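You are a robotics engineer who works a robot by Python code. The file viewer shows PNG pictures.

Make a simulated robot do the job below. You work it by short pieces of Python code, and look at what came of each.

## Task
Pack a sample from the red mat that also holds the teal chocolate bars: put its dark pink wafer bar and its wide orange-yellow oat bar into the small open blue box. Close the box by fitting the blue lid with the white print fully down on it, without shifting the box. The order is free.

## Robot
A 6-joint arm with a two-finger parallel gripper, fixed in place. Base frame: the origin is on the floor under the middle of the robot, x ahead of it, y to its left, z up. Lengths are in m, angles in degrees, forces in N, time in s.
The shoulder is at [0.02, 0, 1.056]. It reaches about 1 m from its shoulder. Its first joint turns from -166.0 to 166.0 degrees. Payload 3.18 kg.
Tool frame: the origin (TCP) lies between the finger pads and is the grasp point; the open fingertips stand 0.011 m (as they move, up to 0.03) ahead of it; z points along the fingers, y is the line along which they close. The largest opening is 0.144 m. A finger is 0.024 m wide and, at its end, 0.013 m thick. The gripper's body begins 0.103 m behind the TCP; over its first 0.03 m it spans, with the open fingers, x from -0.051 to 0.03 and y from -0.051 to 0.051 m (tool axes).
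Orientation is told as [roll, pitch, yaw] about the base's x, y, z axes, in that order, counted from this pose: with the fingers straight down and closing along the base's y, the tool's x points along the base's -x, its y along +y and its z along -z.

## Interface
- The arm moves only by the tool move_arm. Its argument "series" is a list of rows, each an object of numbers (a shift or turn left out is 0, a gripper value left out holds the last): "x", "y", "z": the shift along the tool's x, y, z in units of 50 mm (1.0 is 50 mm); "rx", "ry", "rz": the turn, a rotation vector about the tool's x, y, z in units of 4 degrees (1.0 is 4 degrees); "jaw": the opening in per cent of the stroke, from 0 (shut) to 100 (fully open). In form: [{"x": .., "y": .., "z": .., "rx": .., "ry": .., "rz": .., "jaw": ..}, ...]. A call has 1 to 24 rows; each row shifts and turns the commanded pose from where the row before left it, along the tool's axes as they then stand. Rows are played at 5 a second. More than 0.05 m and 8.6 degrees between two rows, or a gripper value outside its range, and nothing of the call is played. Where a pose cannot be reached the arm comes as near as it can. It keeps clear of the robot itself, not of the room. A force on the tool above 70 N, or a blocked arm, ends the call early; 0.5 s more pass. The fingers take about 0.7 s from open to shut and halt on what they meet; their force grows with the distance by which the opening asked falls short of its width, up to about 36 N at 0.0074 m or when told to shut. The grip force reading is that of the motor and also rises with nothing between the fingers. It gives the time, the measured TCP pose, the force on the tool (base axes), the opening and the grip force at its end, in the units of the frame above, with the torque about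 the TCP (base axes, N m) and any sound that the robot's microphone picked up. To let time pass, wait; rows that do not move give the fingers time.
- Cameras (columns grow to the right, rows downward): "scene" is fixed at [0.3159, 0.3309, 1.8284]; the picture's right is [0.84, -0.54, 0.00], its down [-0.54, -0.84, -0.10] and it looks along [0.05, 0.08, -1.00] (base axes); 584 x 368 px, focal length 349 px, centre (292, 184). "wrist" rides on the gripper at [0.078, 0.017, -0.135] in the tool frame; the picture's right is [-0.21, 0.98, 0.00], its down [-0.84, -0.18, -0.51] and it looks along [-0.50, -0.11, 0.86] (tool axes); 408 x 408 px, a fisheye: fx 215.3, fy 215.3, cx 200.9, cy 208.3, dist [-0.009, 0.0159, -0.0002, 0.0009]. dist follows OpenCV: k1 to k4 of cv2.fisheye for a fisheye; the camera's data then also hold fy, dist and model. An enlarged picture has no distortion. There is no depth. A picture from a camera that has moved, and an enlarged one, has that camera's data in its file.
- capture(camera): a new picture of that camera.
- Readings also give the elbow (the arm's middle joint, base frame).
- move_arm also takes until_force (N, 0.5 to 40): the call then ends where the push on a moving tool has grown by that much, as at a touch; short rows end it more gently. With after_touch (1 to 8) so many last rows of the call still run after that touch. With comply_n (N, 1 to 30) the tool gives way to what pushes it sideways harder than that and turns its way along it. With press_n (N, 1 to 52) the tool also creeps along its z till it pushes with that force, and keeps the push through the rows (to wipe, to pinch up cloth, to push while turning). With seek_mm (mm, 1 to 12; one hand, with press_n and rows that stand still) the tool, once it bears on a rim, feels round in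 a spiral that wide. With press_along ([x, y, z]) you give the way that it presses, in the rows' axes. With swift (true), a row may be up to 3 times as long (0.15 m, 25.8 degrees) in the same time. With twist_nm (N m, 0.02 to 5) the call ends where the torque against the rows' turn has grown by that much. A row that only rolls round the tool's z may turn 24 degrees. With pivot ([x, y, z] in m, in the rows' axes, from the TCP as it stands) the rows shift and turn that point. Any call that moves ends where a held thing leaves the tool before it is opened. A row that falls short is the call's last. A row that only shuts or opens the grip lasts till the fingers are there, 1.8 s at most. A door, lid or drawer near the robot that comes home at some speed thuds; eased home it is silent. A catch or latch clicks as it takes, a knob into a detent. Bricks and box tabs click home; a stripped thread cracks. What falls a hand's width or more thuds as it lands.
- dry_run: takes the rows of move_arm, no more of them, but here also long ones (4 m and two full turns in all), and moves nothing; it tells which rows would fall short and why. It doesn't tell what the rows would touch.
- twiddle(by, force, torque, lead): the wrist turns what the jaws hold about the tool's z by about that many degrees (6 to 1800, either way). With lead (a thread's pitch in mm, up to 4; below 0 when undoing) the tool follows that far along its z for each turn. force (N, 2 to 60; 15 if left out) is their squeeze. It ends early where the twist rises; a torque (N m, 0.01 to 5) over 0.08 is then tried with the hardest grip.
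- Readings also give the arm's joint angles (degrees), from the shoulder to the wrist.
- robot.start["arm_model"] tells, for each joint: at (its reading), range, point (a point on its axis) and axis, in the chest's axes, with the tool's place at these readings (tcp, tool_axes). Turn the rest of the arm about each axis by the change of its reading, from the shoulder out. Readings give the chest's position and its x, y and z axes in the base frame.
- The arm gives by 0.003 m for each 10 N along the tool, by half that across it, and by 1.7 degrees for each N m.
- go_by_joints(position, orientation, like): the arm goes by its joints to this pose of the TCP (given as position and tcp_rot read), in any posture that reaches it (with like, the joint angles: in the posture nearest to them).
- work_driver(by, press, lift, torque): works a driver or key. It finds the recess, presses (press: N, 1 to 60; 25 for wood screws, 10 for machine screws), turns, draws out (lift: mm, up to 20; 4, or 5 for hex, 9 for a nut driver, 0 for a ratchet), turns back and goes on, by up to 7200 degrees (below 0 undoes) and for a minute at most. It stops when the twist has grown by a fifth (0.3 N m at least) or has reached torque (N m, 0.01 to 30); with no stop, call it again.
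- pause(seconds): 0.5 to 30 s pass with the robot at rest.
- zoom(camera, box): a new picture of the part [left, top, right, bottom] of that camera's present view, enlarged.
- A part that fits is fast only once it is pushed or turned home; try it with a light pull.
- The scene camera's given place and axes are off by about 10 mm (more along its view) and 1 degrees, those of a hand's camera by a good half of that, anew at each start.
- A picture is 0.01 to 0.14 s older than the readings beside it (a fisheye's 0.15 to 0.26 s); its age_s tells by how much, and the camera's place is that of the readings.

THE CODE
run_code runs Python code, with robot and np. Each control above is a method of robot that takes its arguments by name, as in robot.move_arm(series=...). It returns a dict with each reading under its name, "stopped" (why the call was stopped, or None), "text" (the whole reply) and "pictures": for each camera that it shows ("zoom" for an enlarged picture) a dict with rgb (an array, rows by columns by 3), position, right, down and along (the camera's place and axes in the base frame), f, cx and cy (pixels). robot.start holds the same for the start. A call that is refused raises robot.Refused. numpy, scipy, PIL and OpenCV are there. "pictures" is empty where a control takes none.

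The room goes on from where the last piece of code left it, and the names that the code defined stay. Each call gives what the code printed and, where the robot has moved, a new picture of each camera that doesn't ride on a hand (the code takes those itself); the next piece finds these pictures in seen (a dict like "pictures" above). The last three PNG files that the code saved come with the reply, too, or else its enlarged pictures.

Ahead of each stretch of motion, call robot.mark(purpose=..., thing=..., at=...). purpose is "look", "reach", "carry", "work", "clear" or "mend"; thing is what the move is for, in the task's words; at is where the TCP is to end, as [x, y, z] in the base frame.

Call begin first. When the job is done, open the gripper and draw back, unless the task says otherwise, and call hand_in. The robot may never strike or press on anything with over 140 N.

Request:
begin()

```text
The code runs in /workdir/runs/start0.
clock: 0.0
position: [0.4343, -0.0609, 0.9567]
tcp_rot: [0.0, 0.0, 0.0]
force: [0.0, -0.1, 0.6]
moment: [-0.02, 0.01, 0.04]
opening: 0.1435
finger_force: 0.0
joint angles: [8.4, 16.1, 0.0, 116.8, -0.1, 47.1, -8.4]
elbow: [0.1615, -0.0188, 1.4236]
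chest position: [-0.0008, -0.0003, 1.0564]
chest axes: [[1.0, 0.0, 0.0], [0.0, 1.0, 0.0], [0.0, 0.0, 1.0]]
at 0 s; pictures: scene
```

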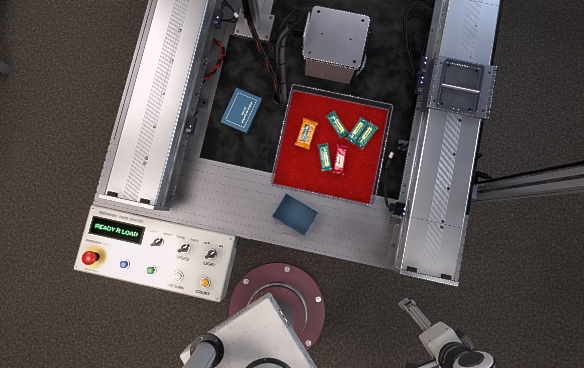

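```python
from PIL import Image
import cv2
print(robot.start.keys())
print(robot.start['arm_model'])
s=robot.start['pictures']['scene']
print({k:v for k,v in s.items() if k!='rgb'})
def save(p,name): Image.fromarray(p['rgb']).save(name)
z1=robot.zoom(camera='scene',box=[200,60,410,250])
print(z1['text'])
print({k:v for k,v in z1['pictures']['zoom'].items() if k!='rgb'}, z1['pictures']['zoom']['rgb'].shape)
save(z1['pictures']['zoom'],'a.png')
w=robot.capture(camera='wrist')
save(w['pictures']['wrist'],'b.png')
print({k:v for k,v in w['pictures']['wrist'].items() if k!='rgb'})
Image.fromarray(s['rgb']).resize((1752,1104),Image.LANCZOS).save('c.png')
```

```text
dict_keys(['stopped', 'text', 'clock', 'position', 'tcp_rot', 'force', 'moment', 'opening', 'finger_force', 'joint angles', 'elbow', 'chest position', 'chest axes', 'pictures', 'arm_model'])
{'at': [8.39, 16.12, 0.0, 116.77, -0.05, 47.1, -8.36], 'range': [[-164.0, 164.0], [-84.0, 118.0], [0.0, 0.0], [2.0, 147.0], [-164.0, 164.0], [-115.0, 55.0], [-172.0, 172.0]], 'point': [[0.02, 0.0, -0.1684], [0.02, 0.0, 0.0], [0.0524, -0.0048, 0.1134], [0.1644, -0.0213, 0.3674], [0.2683, -0.0366, 0.3221], [0.4341, -0.0611, 0.1664], [0.4341, -0.0611, 0.0964]], 'axis': [[0.0, 0.0, -1.0], [0.1459, 0.9893, 0.0], [0.0, 0.0, 0.0], [0.1459, 0.9893, 0.0], [0.7248, -0.1069, -0.6806], [0.1453, 0.9894, -0.0007], [0.0, -0.0007, -1.0]], 'slides': [False, False, False, False, False, False, False], 'tcp': [0.4341, -0.0612, -0.0996], 'tool_axes': [[-1.0, -0.0001, 0.0], [-0.0001, 1.0, -0.0007], [0.0, -0.0007, -1.0]]}
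{'position': array([0.3159, 0.3309, 1.8284]), 'right': array([ 0.8401, -0.5424,  0.    ]), 'down': array([-0.5398, -0.8361, -0.0982]), 'along': array([ 0.0532,  0.0825, -0.9952]), 'f': 348.7, 'cx': 292.0, 'cy': 184.0, 'age_s': 0.085}
1.94 times; it has an f, cx and cy of its own
{'position': array([0.3159, 0.3309, 1.8284]), 'right': array([ 0.8401, -0.5424,  0.    ]), 'down': array([-0.5398, -0.8361, -0.0982]), 'along': array([ 0.0532,  0.0825, -0.9952]), 'f': 675.4, 'cx': 266.8, 'cy': 240.2, 'age_s': 0.085} (368, 584, 3)
{'position': array([ 0.3573, -0.0441,  1.0923]), 'right': array([ 0.2089,  0.9779, -0.001 ]), 'down': array([ 0.8424, -0.1793,  0.5081]), 'along': array([ 0.4968, -0.1071, -0.8613]), 'f': 215.3, 'cx': 200.9, 'cy': 208.3, 'fy': 215.3, 'dist': array([-0.009 ,  0.0159, -0.0002,  0.0009]), 'model': 'fisheye', 'age_s': 0.233}
at 0 s; pictures: a.png, b.png, c.png
```

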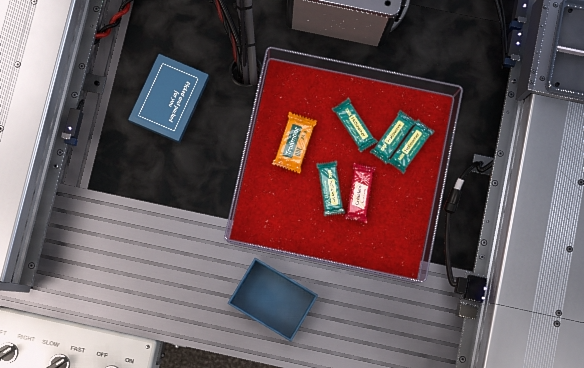

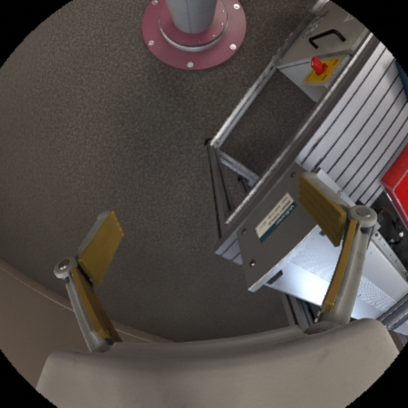

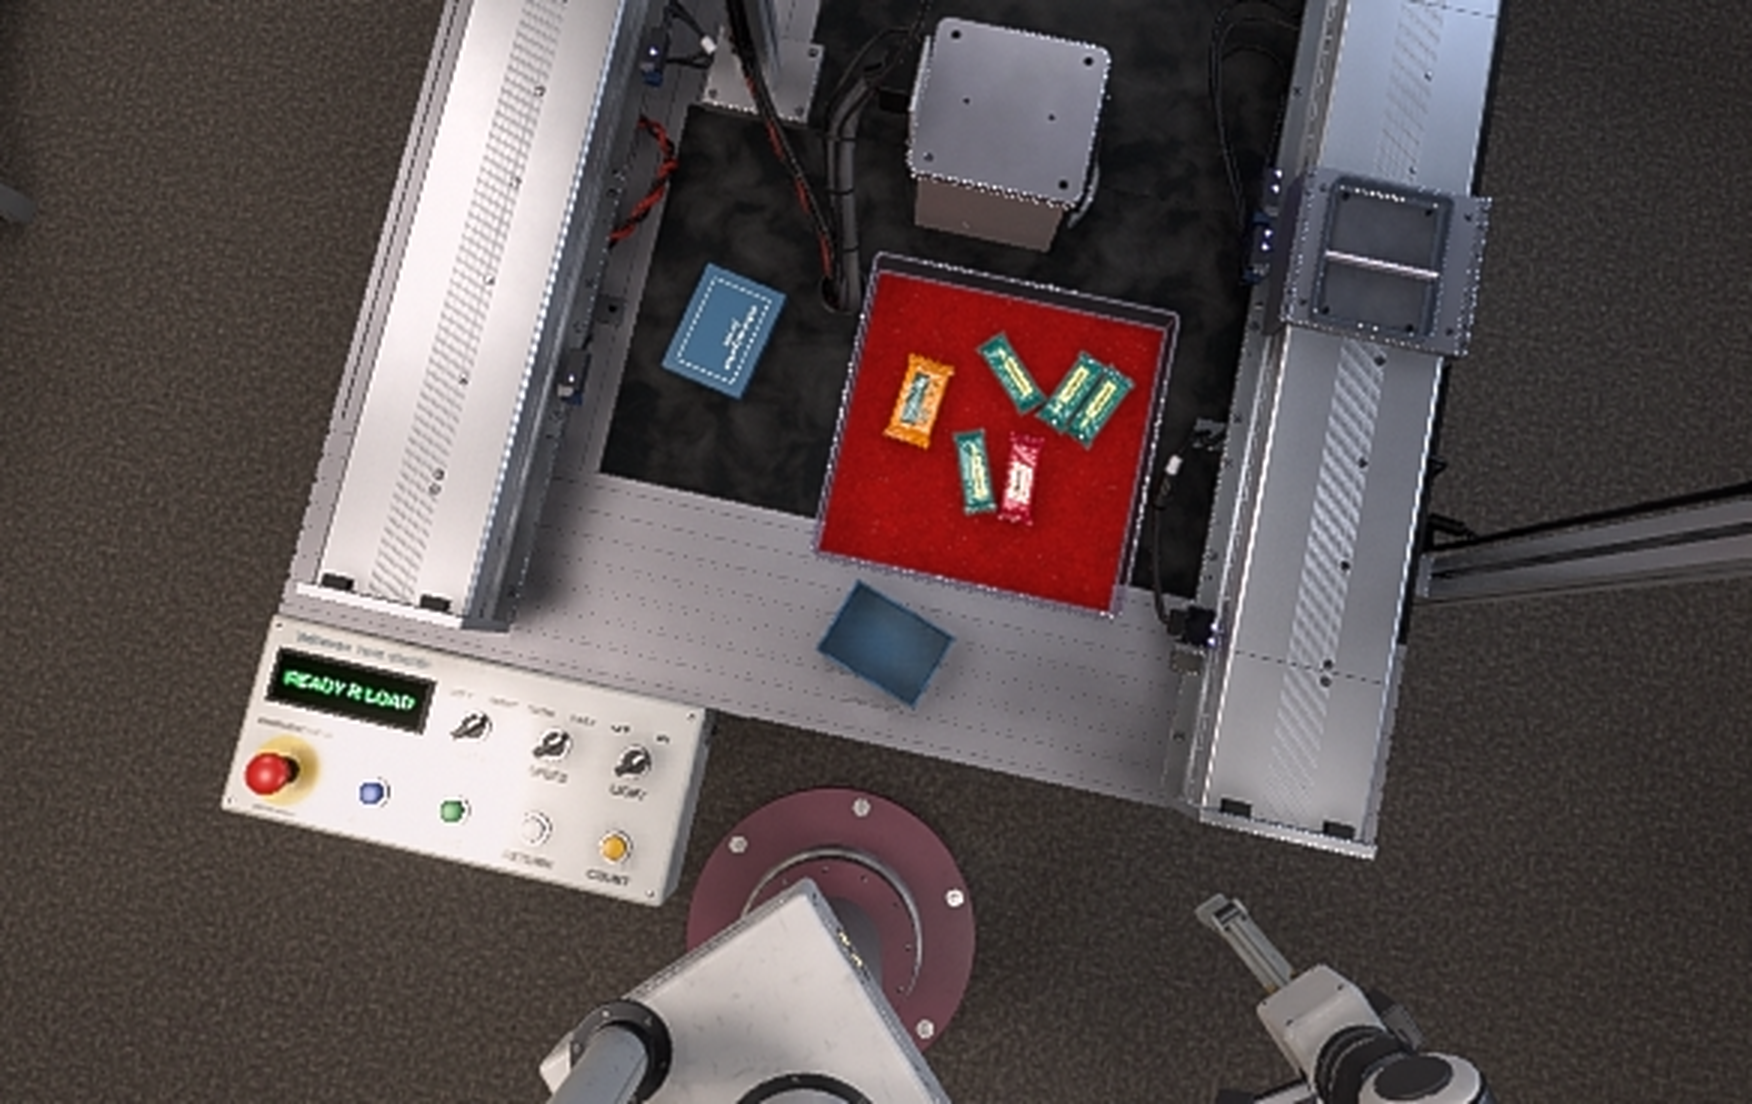

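```python
def zs(cx,cy,k=6,cam='scene'):
    w=584/k;h=368/k
    r=robot.zoom(camera=cam,box=[cx-w/2,cy-h/2,cx+w/2,cy+h/2])
    return r['pictures']['zoom']
def up(p,name,k=2):
    im=Image.fromarray(p['rgb']); im.resize((im.width*k,im.height*k),Image.BICUBIC).save(name)
Zbox=zs(295,214);Zlid=zs(242,110);Zbar=zs(335,143,4.5)
up(Zbox,'a.png');up(Zlid,'b.png');up(Zbar,'c.png')
for z in (Zbox,Zlid,Zbar): print(z['f'],z['cx'],z['cy'])
```

```text
2090.0 274.0 4.2
2090.0 591.7 627.5
1568.8 98.6 368.4
at 0 s; pictures: a.png, b.png, c.png
```

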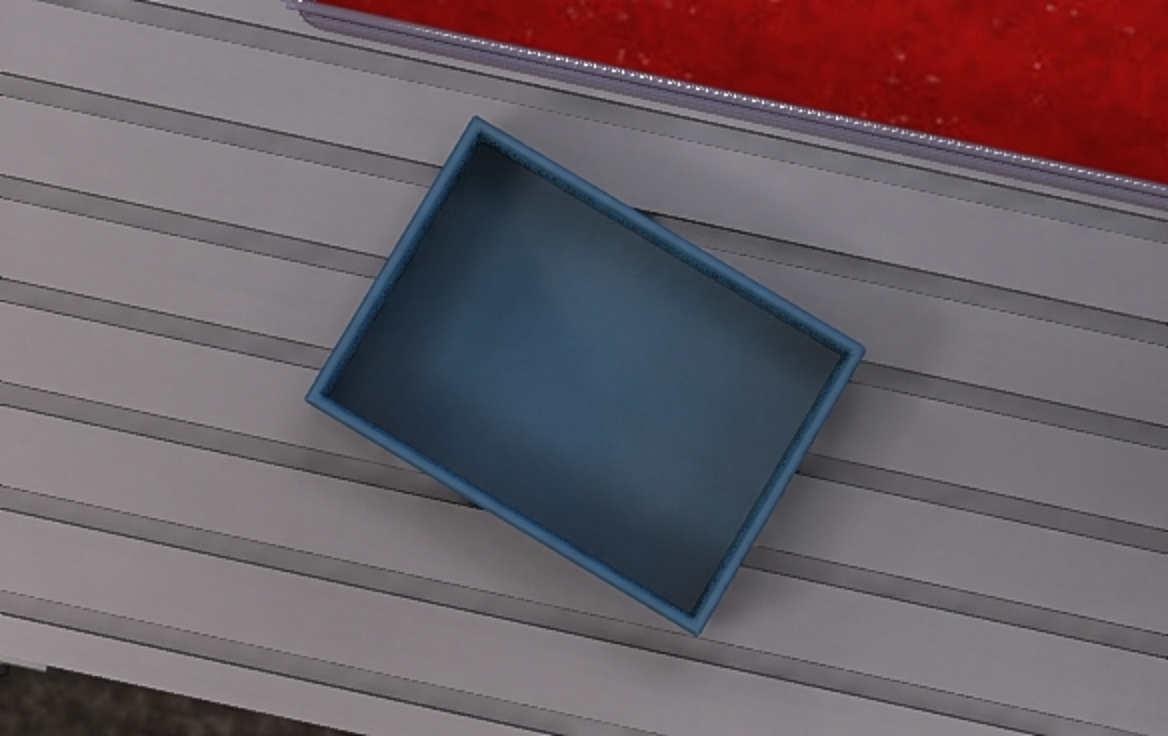

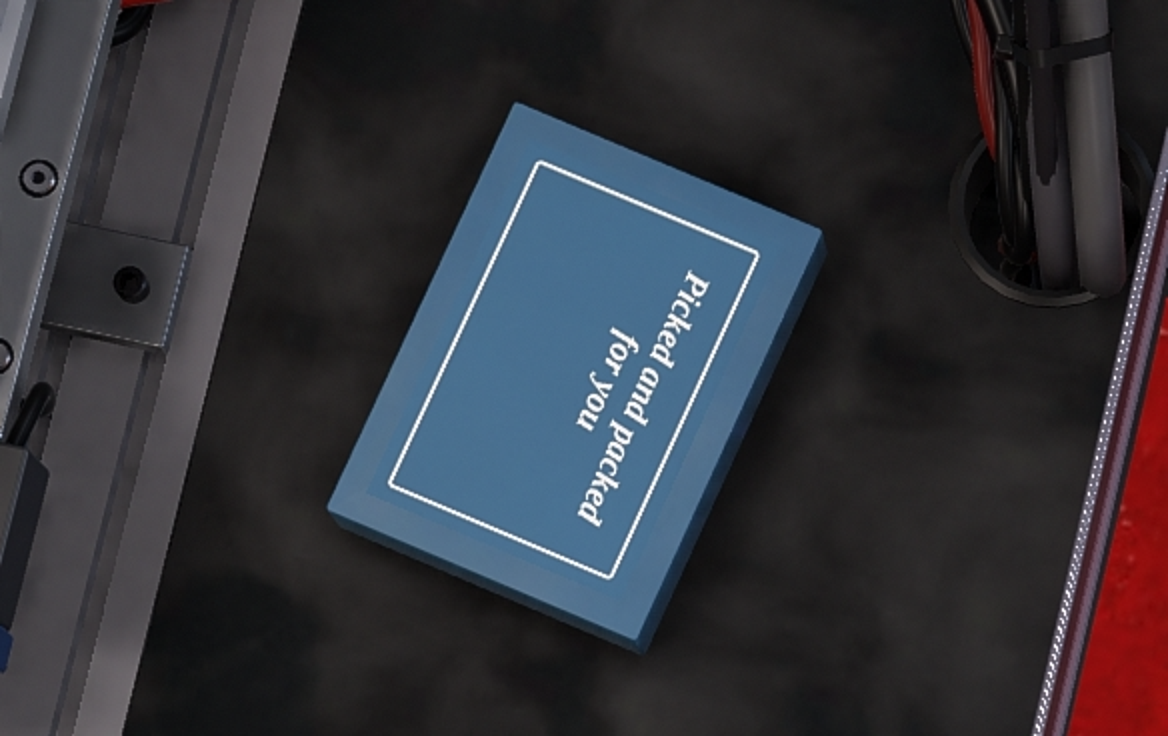

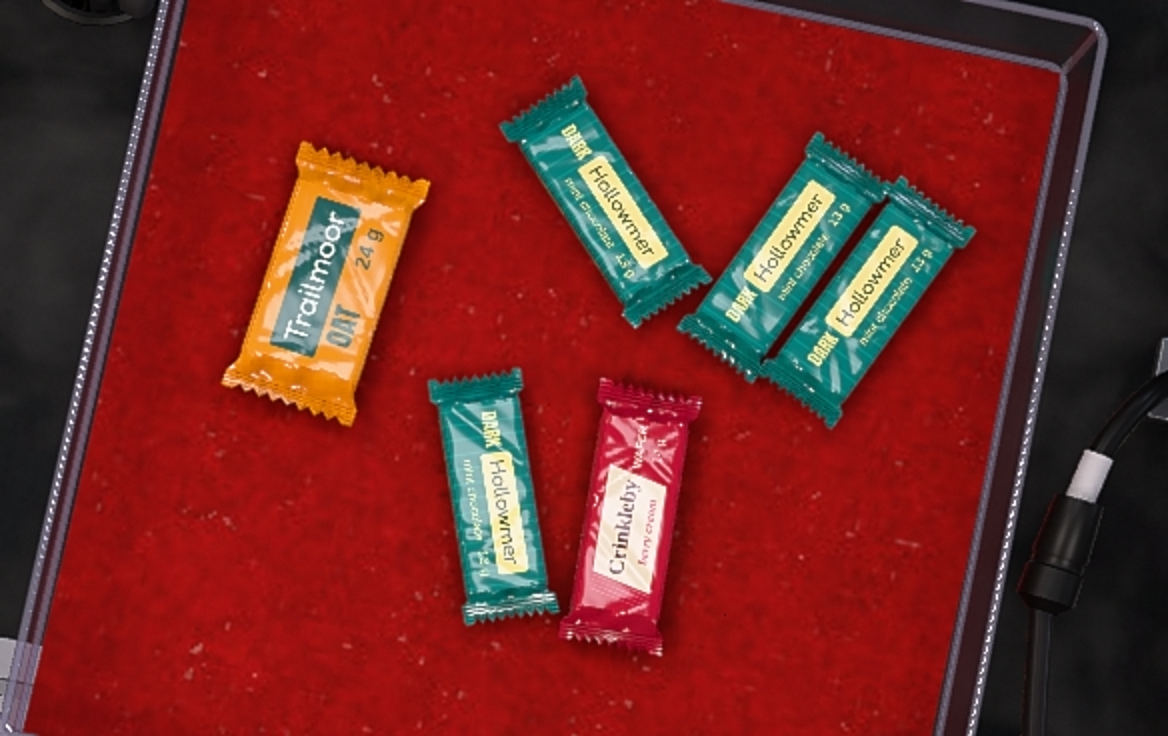

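```python
W0=w['pictures']['wrist']
r=robot.zoom(camera='wrist',box=[270,20,408,158]);Wa=r['pictures']['zoom'];print(r['text'])
r=robot.zoom(camera='wrist',box=[290,110,408,228]);Wb=r['pictures']['zoom']
up(Wa,'a.png');up(Wb,'b.png');up(W0,'c.png',3)
for z in (Wa,Wb): print({k:v for k,v in z.items() if k!='rgb'})
```

```text
1.00 times; it has an f, cx and cy of its own
{'position': array([ 0.3573, -0.0441,  1.0923]), 'right': array([ 0.2089,  0.9779, -0.001 ]), 'down': array([ 0.8424, -0.1793,  0.5081]), 'along': array([ 0.4968, -0.1071, -0.8613]), 'f': 215.0, 'cx': -53.3, 'cy': 460.9, 'age_s': 0.233}
{'position': array([ 0.3573, -0.0441,  1.0923]), 'right': array([ 0.2089,  0.9779, -0.001 ]), 'down': array([ 0.8424, -0.1793,  0.5081]), 'along': array([ 0.4968, -0.1071, -0.8613]), 'f': 355.7, 'cx': -157.1, 'cy': 313.7, 'age_s': 0.233}
at 0 s; pictures: a.png, b.png, c.png
```

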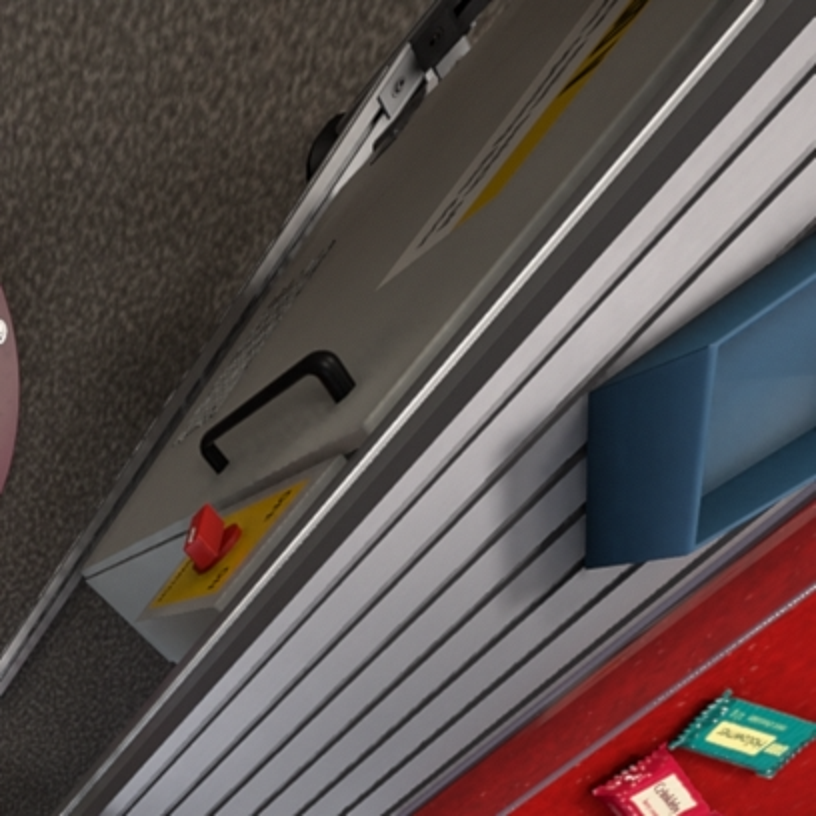

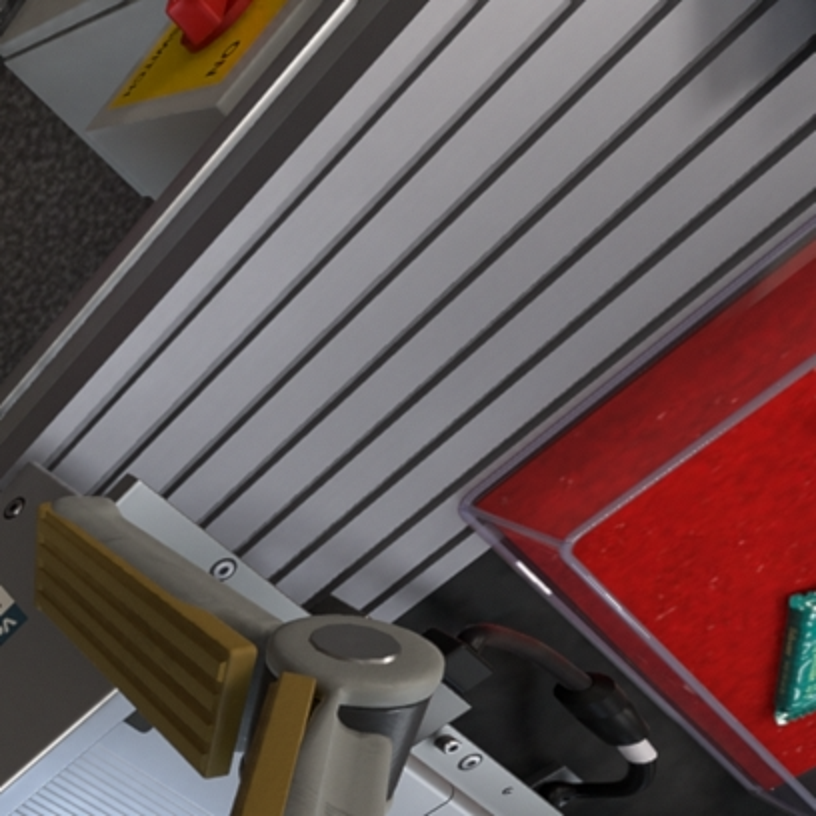

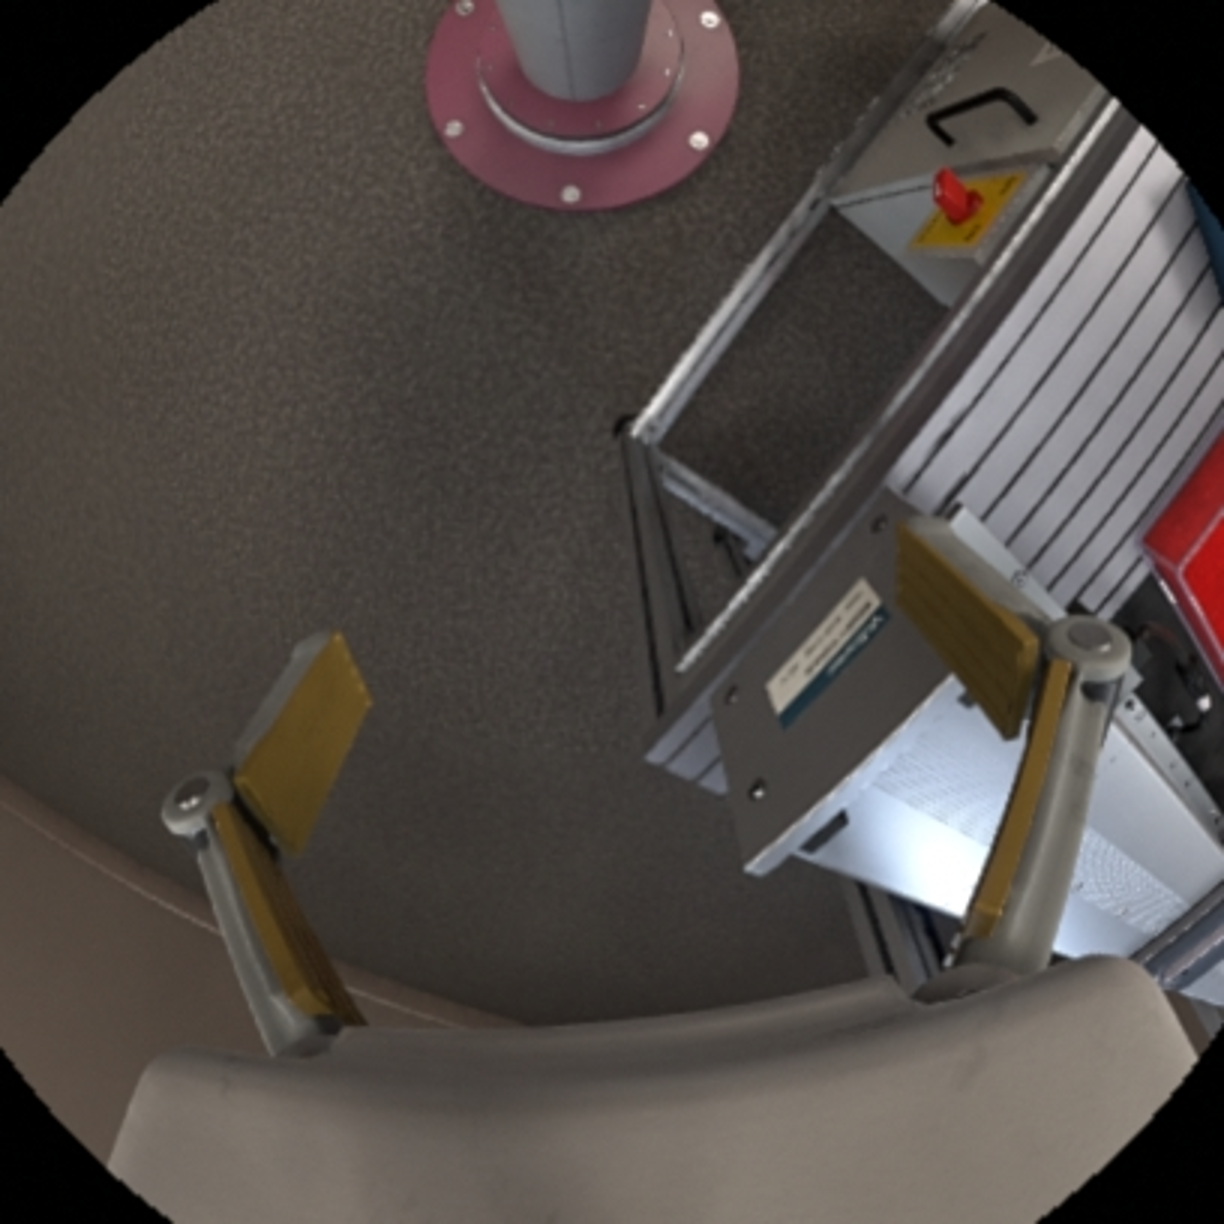

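```python
def ray(p,u,v,k=1):
    # u,v in k-times upsampled picture coordinates
    u=(u+0.5)/k-0.5 if False else u/k; v=v/k
    if p.get('model')=='fisheye':
        K=np.array([[p['f'],0,p['cx']],[0,p['fy'],p['cy']],[0,0,1]])
        x,y=cv2.fisheye.undistortPoints(np.array([[[u,v]]],float),K,np.array(p['dist']))[0,0]
    else:
        x=(u-p['cx'])/p['f'];y=(v-p['cy'])/p['f']
    d=x*p['right']+y*p['down']+p['along']
    return np.array(p['position']),d/np.linalg.norm(d)
def tri(*rays):
    A=np.zeros((3,3));b=np.zeros(3)
    for o,d in rays:
        M=np.eye(3)-np.outer(d,d);A+=M;b+=M@o
    X=np.linalg.solve(A,b)
    return X,[float(np.round(np.linalg.norm(np.cross(X-o,d)),4)) for o,d in rays]
def onz(r,z):
    o,d=r;return o+d*(z-o[2])/d[2]
np.set_printoptions(precision=4,suppress=True)
print('box near',tri(ray(Wa,712,346,2),ray(Zbox,697,636,2)))
print('box right',tri(ray(Wa,693,553,2),ray(Zbox,866,349,2)))
print('pink c',tri(ray(Wa,593,792,2),ray(Zbar,662,655,2)))
print('teal',tri(ray(Wa,729,690,2),ray(Zbar,466,625,2)))
print('teal',tri(ray(Wa,770,778,2),ray(Zbar,522,369,2)))
print('tray bottom corner',tri(ray(Wb,462,508,2),ray(s,1115,615,3)))
print('tray top corner',tri(ray(Wb,565,547,2),ray(s,1117,616,3)))
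print('rail corner',tri(ray(W0,750,873,3),ray(s,1375,858,3)))
for (u,v),(a,b) in [((570,194),(925,1029)),((699,140),(954,898)),((710,19),(861,807))]:
    print('bolt',tri(ray(W0,u,v,3),ray(s,a,b,3)))
```

```text
box near (array([0.3192, 0.2705, 0.8487]), [0.0013, 0.0013])
box right (array([0.3875, 0.3046, 0.8494]), [0.0002, 0.0002])
pink c (array([0.5087, 0.3551, 0.8285]), [0.0003, 0.0003])
teal (array([0.4619, 0.3974, 0.8267]), [0.0002, 0.0002])
teal (array([0.5229, 0.4577, 0.8259]), [0.0003, 0.0003])
tray bottom corner (array([0.5274, 0.2394, 0.8206]), [0.0027, 0.0027])
tray top corner (array([0.5235, 0.24  , 0.8593]), [0.0008, 0.0008])
rail corner (array([ 0.572 , -0.0324,  0.9379]), [0.0027, 0.0027])
bolt (array([ 0.2093, -0.0527,  0.5907]), [0.0754, 0.0754])
bolt (array([0.2484, 0.0479, 0.5742]), [0.0095, 0.0095])
bolt (array([0.1528, 0.1424, 0.4555]), [0.054, 0.054])
at 0 s; pictures: none, as the robot has not moved
```

```python
def rect(P):
    P=np.array(P);c=P.mean(0)
    e=[P[(i+1)%4]-P[i] for i in range(4)]
    return c,[round(float(np.linalg.norm(x)),4) for x in e],[round(float(np.degrees(np.arctan2(x[1],x[0]))),1) for x in e]
boxpx=[(476,115),(866,349),(697,636),(305,399)]
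B=[onz(ray(Zbox,*p,2),0.849) for p in boxpx];print('box',np.array(B),rect(B))
lidpx=[(516,101),(822,230),(638,641),(328,508)]
for z in (0.83,0.84):
    L=[onz(ray(Zlid,*p,2),z) for p in lidpx];print('lid',np.array(L),rect(L))
oat=[onz(ray(Zbar,*p,2),0.827) for p in [(301,141),(432,181),(353,427),(221,383)]];print('oat',rect(oat))
pink=[onz(ray(Zbar,*p,2),0.827) for p in [(600,378),(703,396),(662,655),(559,637)]];print('pink',rect(pink))
teal=[onz(ray(Zbar,*p,2),0.827) for p in [(428,380),(522,369),(559,611),(466,625)]];print('teal',rect(teal))
print('tray',np.array([onz(ray(s,*p,3),0.859) for p in [(877,254),(1180,314),(1117,616),(812,551)]]))
print('rail R',np.array([onz(ray(s,*p,3),0.938) for p in [(1200,820),(1375,858),(1290,330)]]))
print('rail L',np.array([onz(ray(s,*p,3),0.938) for p in [(465,628),(297,592),(625,0)]]))
print('post base',np.array([onz(ray(s,*p,3),0.817) for p in [(915,222),(1050,250)]]))
for z in (0.95,1.0,1.05,1.1): print('post top',z,np.array([onz(ray(s,*p,3),z) for p in [(908,172),(1080,205)]]))
# box base
for (u,v),P in (((590,391),B[2]),((585,568),B[1])):
    print(tri(ray(Wa,u,v,2),(P,np.array([0,0,1.]))))
for (u,v),(a,b) in [((699,140),(925,1029)),((710,19),(954,898)),((570,194),(925,1029)),((699,140),(954,898))]:
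    print('bolt',onz(ray(W0,u,v,3),0.02),onz(ray(s,a,b,3),0.02))
Zt=zs(290,50,2.5);up(Zt,'a.png')
Zg=zs(440,325,4);up(Zg,'b.png')
```

```text
box [[0.3404 0.4001 0.849 ]
 [0.3873 0.3046 0.849 ]
 [0.3179 0.2704 0.849 ]
 [0.271  0.3659 0.849 ]] (array([0.3291, 0.3353, 0.849 ]), [0.1064, 0.0773, 0.1064, 0.0774], [-63.8, -153.7, 116.2, 26.2])
lid [[0.3861 0.7434 0.83  ]
 [0.432  0.6747 0.83  ]
 [0.3392 0.6119 0.83  ]
 [0.2932 0.6811 0.83  ]] (array([0.3626, 0.6778, 0.83  ]), [0.0826, 0.112, 0.0831, 0.1119], [-56.2, -145.9, 123.6, 33.8])
lid [[0.3854 0.7392 0.84  ]
 [0.4308 0.6713 0.84  ]
 [0.339  0.6091 0.84  ]
 [0.2934 0.6776 0.84  ]] (array([0.3622, 0.6743, 0.84  ]), [0.0817, 0.1109, 0.0822, 0.1108], [-56.2, -145.9, 123.6, 33.8])
oat (array([0.4854, 0.5158, 0.827 ]), [0.0448, 0.0856, 0.0451, 0.0845], [-50.2, -140.7, 128.4, 39.1])
pink (array([0.526 , 0.3981, 0.827 ]), [0.0338, 0.0858, 0.0336, 0.0859], [-42.9, -132.6, 137.1, 47.6])
teal (array([0.4924, 0.4277, 0.827 ]), [0.0307, 0.08, 0.0303, 0.081], [-26.1, -114.9, 155.8, 65.4])
tray [[0.5241 0.6518 0.859 ]
 [0.7346 0.4456 0.859 ]
 [0.5228 0.2403 0.859 ]
 [0.3182 0.4444 0.859 ]]
rail R [[ 0.4687  0.0694  0.938 ]
 [ 0.5733 -0.035   0.938 ]
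 [ 0.773   0.3723  0.938 ]]
rail L [[ 0.0351  0.5395  0.938 ]
 [-0.0695  0.6435  0.938 ]
 [ 0.4447  0.948   0.938 ]]
post base [[0.5832 0.6729 0.817 ]
 [0.6807 0.5753 0.817 ]]
post top 0.95 [[0.5676 0.6693 0.95  ]
 [0.6773 0.5627 0.95  ]]
post top 1.0 [[0.5533 0.65   1.    ]
 [0.6568 0.5495 1.    ]]
post top 1.05 [[0.539  0.6308 1.05  ]
 [0.6362 0.5363 1.05  ]]
post top 1.1 [[0.5246 0.6115 1.1   ]
 [0.6156 0.5231 1.1   ]]
(array([0.3187, 0.2705, 0.8162]), [0.0007, 0.0007])
(array([0.3874, 0.3046, 0.8154]), [0.0001, 0.0001])
bolt [0.1511 0.1517 0.02  ] [ 0.0488 -0.2328  0.02  ]
bolt [-0.0605  0.2147  0.02  ] [ 0.2056 -0.0817  0.02  ]
bolt [ 0.2038 -0.0646  0.02  ] [ 0.0488 -0.2328  0.02  ]
bolt [0.1511 0.1517 0.02  ] [ 0.2056 -0.0817  0.02  ]
Traceback (most recent call last):
  File "code5", line 24, in <module>
    Zt=zs(290,50,2.5);up(Zt,'a.png')
  File "code2", line 4, in zs
    r=robot.zoom(camera=cam,box=[cx-w/2,cy-h/2,cx+w/2,cy+h/2])
Refused: -23.599999999999994 is not a number from 0 to 368
at 0 s; pictures: none, as the robot has not moved
```

```python
Zt=zs(290,75,2.5);up(Zt,'a.png')
Zg=zs(440,321,4);up(Zg,'b.png')
Zp=zs(333,158,6);up(Zp,'c.png')
Zo=zs(307,133,6)
```

```text
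at 0 s; pictures: a.png, b.png, c.png
```

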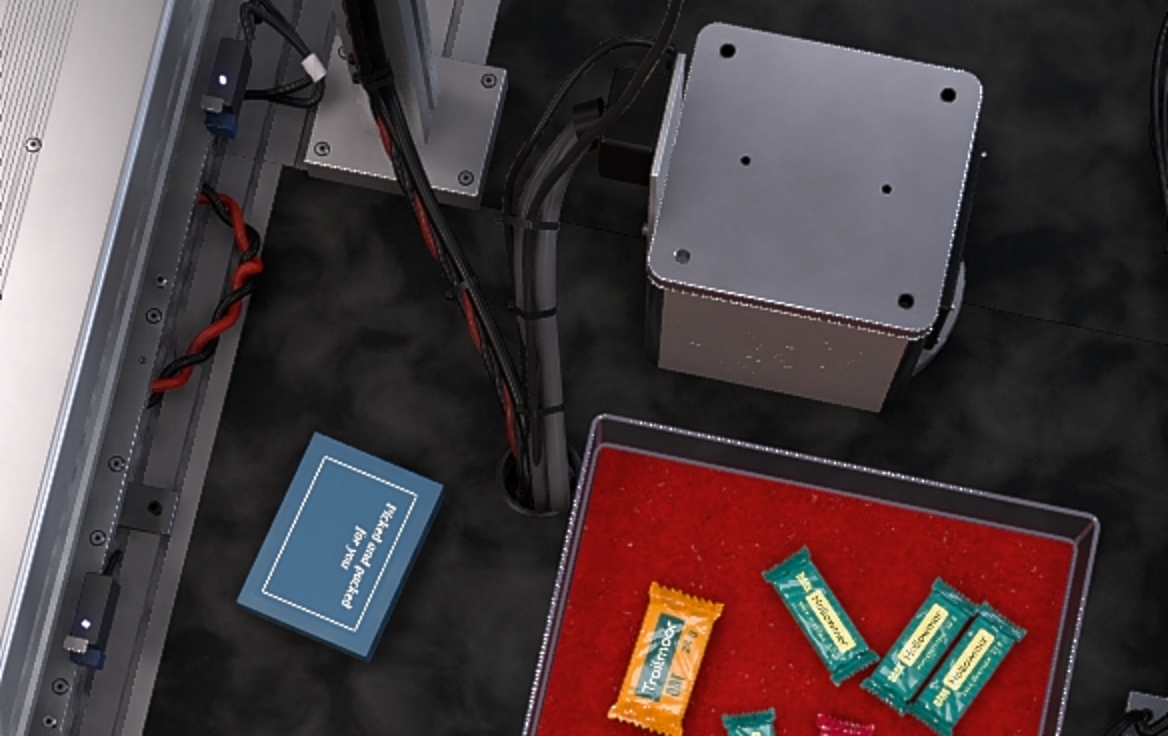

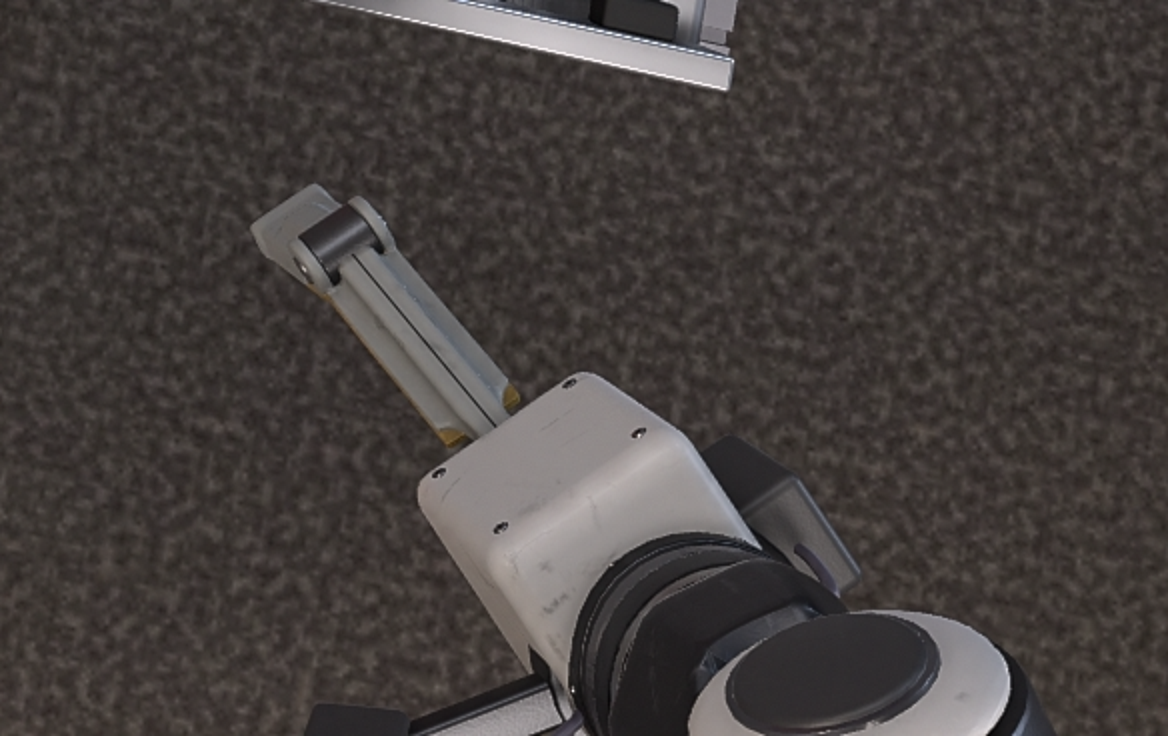

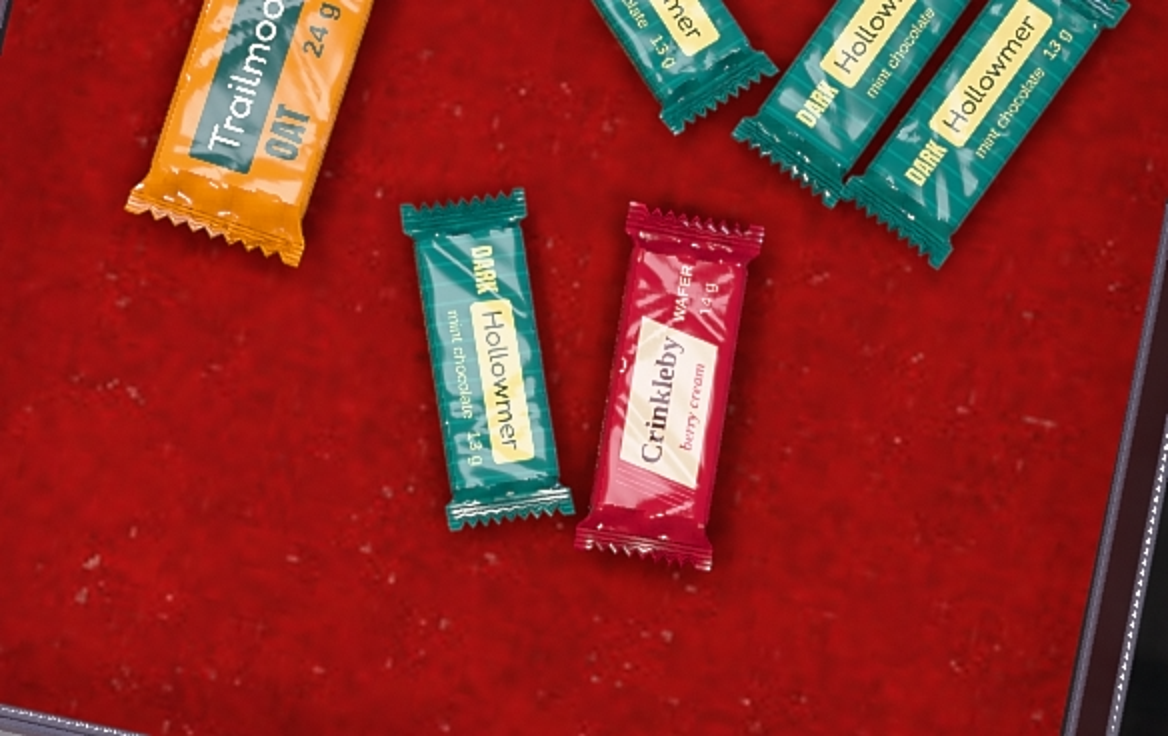

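```python
from scipy.spatial.transform import Rotation as Rot, Slerp
from scipy.interpolate import CubicSpline, PchipInterpolator
R0=np.diag([-1.,1,-1])
def Rof(rpy): return Rot.from_euler('xyz',rpy,degrees=True).as_matrix()@R0
def rpyof(R): return Rot.from_matrix(R@R0.T).as_euler('xyz',degrees=True)
state={'p':np.array(robot.start['position']),'R':Rof(robot.start['tcp_rot']),'r':robot.start}
def wz(cx,cy,h):
    r=robot.zoom(camera='wrist',box=[max(0,cx-h),max(0,cy-h),min(408,cx+h),min(408,cy+h)])
    p=r['pictures']['zoom'];p['tp']=state['p'].copy();p['tR']=state['R'].copy();p['open']=state['r']['opening'];return p
def wc():
    p=robot.capture(camera='wrist')['pictures']['wrist'];p['tp']=state['p'].copy();p['tR']=state['R'].copy();p['open']=state['r']['opening'];return p
for p in (W0,Wa,Wb): p['tp']=state['p'].copy();p['tR']=state['R'].copy()
FL0=wz(100,245,45);FR0=wz(322,208,45)
up(FL0,'a.png');up(FR0,'b.png')
Wa2=wz(385,85,23);up(Wa2,'c.png')
print(state['R'].T@(W0['position']-state['p']), state['R'].T@np.c_[W0['right'],W0['down'],W0['along']])
print(r.keys())
for z in (FL0,FR0,Wa2): print(z['f'],z['cx'],z['cy'])
```

```text
[ 0.077   0.0168 -0.1356] [[-0.2089 -0.8424 -0.4968]
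 [ 0.9779 -0.1793 -0.1071]
 [ 0.001  -0.5081  0.8613]]
dict_keys(['stopped', 'text', '1.65 times; it has an f, cx and cy of its own', 'pictures'])
690.4 591.2 54.1
655.7 -242.3 205.0
270.8 -173.0 580.6
at 0 s; pictures: a.png, b.png, c.png
```

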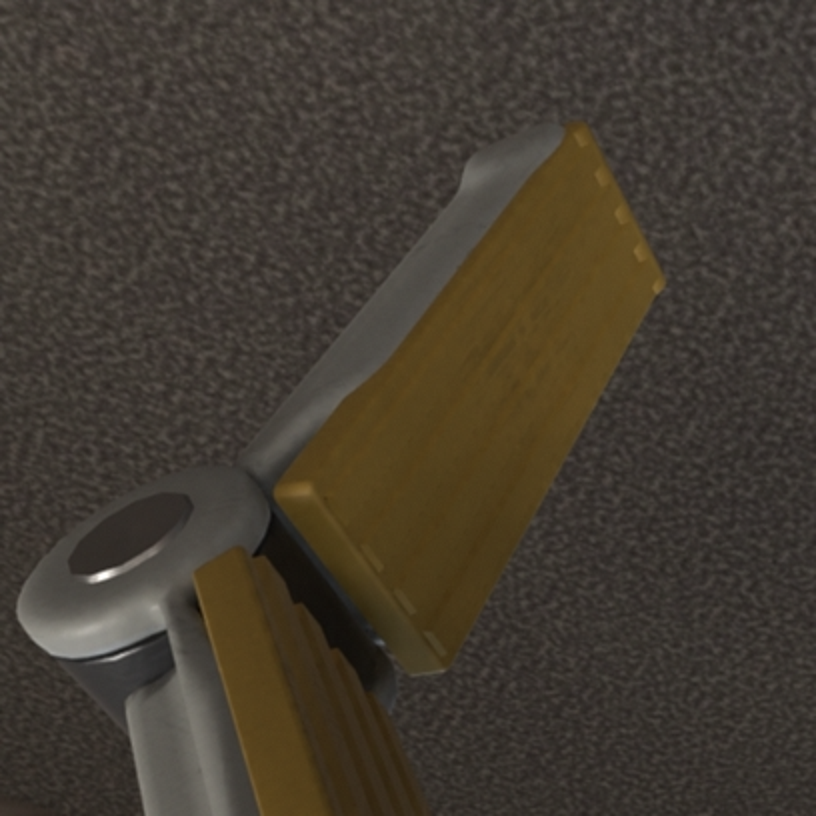

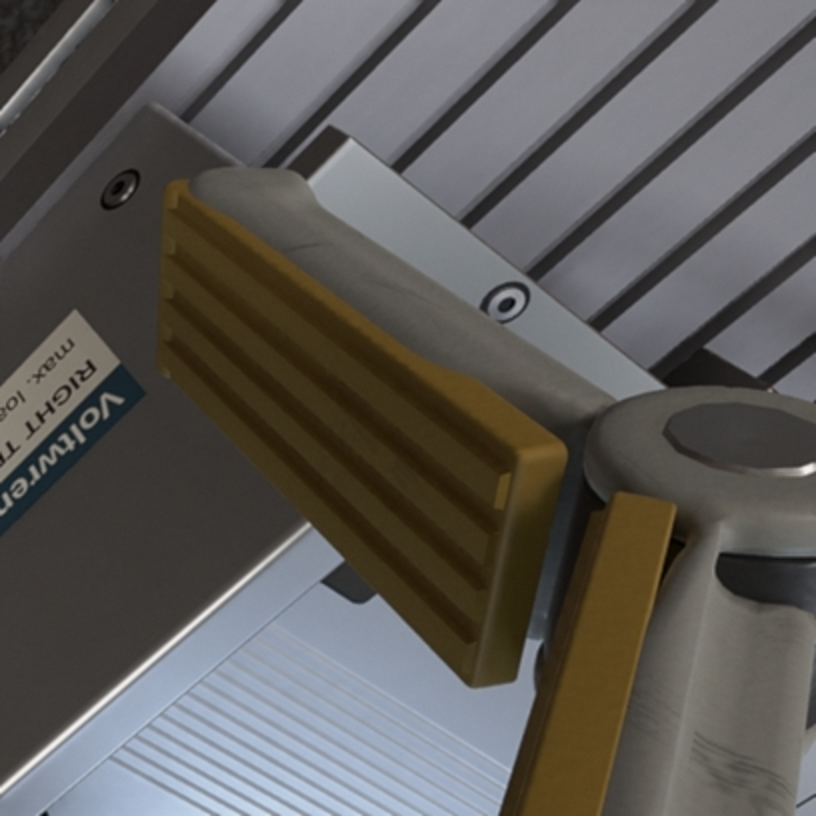

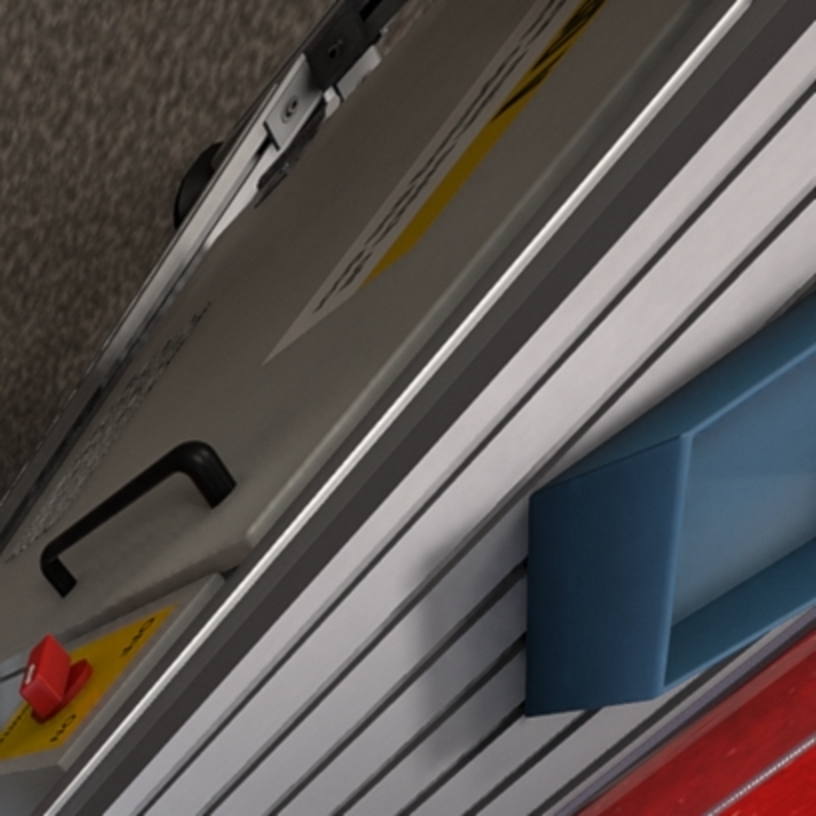

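```python
def tray_(p,u,v,k=2):
    o,d=ray(p,u,v,k);return p['tR'].T@(o-p['tp']),p['tR'].T@d
def onax(r,i,val):
    o,d=r;return o+d*(val-o[i])/d[i]
for uv in [(585,123),(667,284),(447,670),(312,490)]: print('L',onax(tray_(FL0,*uv),1,-0.072))
for uv in [(166,183),(157,372),(472,686),(517,452)]: print('R',onax(tray_(FR0,*uv),1,0.072))
print('knuckle',onax(tray_(FL0,130,535),0,0.013),onax(tray_(FR0,750,437),0,0.013))
print('outer tip',onax(tray_(FL0,468,160),0,0.011),onax(tray_(FR0,300,172),0,0.011))

def plan(wps,speed=0.035,rs=6.5,jaw=None,n=None,ease=(True,True),jw=(0,1)):
    """wps: list of (pos, R); smooth path from the present pose; returns poses"""
    P=np.array([state['p']]+[np.array(w[0],float) for w in wps]);Rs=[state['R']]+[w[1] for w in wps]
    cost=[max(np.linalg.norm(P[i+1]-P[i])/speed,np.degrees(Rot.from_matrix(Rs[i].T@Rs[i+1]).magnitude())/rs,1e-3) for i in range(len(wps))]
    t=np.r_[0,np.cumsum(cost)];T=t[-1]
    f=PchipInterpolator(t,P);sl=Slerp(t,Rot.from_matrix(np.array(Rs)))
    if n is None: n=int(np.ceil(T+0.9*sum(ease)))
    wgt=np.ones(n)
    for i in range(n):
        if ease[0]: wgt[i]=min(wgt[i],(i+1)/2.6)
        if ease[1]: wgt[i]=min(wgt[i],(n-i)/2.6)
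    ts=np.minimum(np.cumsum(wgt)/wgt.sum()*T,T)
    poses=[(f(x),sl(x).as_matrix()) for x in ts]
    rows=[];p,R=state['p'],state['R']
    j0=state.get('jaw',100)
    for i,(q,S) in enumerate(poses):
        d=R.T@(q-p)/0.05;rv=np.degrees(Rot.from_matrix(R.T@S).as_rotvec())/4
        row=dict(x=d[0],y=d[1],z=d[2],rx=rv[0],ry=rv[1],rz=rv[2]);row={k:float(v) for k,v in row.items()}
        if jaw is not None:
            a=np.clip(((i+1)/n-jw[0])/(jw[1]-jw[0]),0,1);row['jaw']=float(j0+(jaw-j0)*a)
        rows.append(row);p,R=q,S
    return rows,poses
log=[]
def run(rows,**kw):
    r=robot.move_arm(series=rows,**kw)
    for x in rows:
        if 'jaw' in x: state['jaw']=x['jaw']
    upd(r);return r
def upd(r):
    state['p']=np.array(r['position']);state['R']=Rof(r['tcp_rot']);state['r']=r;log.append(r);print(r['text'])
rows,poses=plan([([0.434,0.03,1.005],Rof([0,0,7])),([0.455,0.33,1.0],Rof([0,0,28]))],speed=0.04,jaw=60)
print(len(rows));print(np.array([p for p,_ in poses]))
print(robot.dry_run(series=rows)['text'])
```

```text
L [ 0.0077 -0.072   0.0072]
L [-0.0174 -0.072   0.0073]
L [-0.0153 -0.072  -0.0527]
L [ 0.0083 -0.072  -0.0529]
R [ 0.0157  0.072  -0.0074]
R [-0.0072  0.072  -0.0071]
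R [-0.0032  0.072  -0.0623]
R [ 0.0175  0.072  -0.062 ]
knuckle [ 0.013  -0.0804 -0.0603] [ 0.013   0.0897 -0.0589]
outer tip [ 0.011  -0.0805 -0.0034] [ 0.011   0.0887 -0.0013]
12
[[ 0.4342 -0.048   0.966 ]
 [ 0.4341 -0.0219  0.9849]
 [ 0.434   0.013   1.0025]
 [ 0.4341  0.0492  1.005 ]
 [ 0.435   0.0861  1.005 ]
 [ 0.4366  0.1237  1.0048]
 [ 0.439   0.162   1.0045]
 [ 0.442   0.2011  1.004 ]
 [ 0.4456  0.2409  1.0031]
 [ 0.4497  0.2817  1.0019]
 [ 0.4532  0.3138  1.0007]
 [ 0.455   0.33    1.    ]]
would fall short: row 7, 9, 10, 12 (row 7: joint 5 at its end (1 is at the shoulder); short by 0.029 m and 2.0 degrees; no clear posture reaches the last pose from here; it does with the tool turned by [-13.0, -7.0, 0.0] degrees about the base axes)
at 0 s; pictures: scene
```

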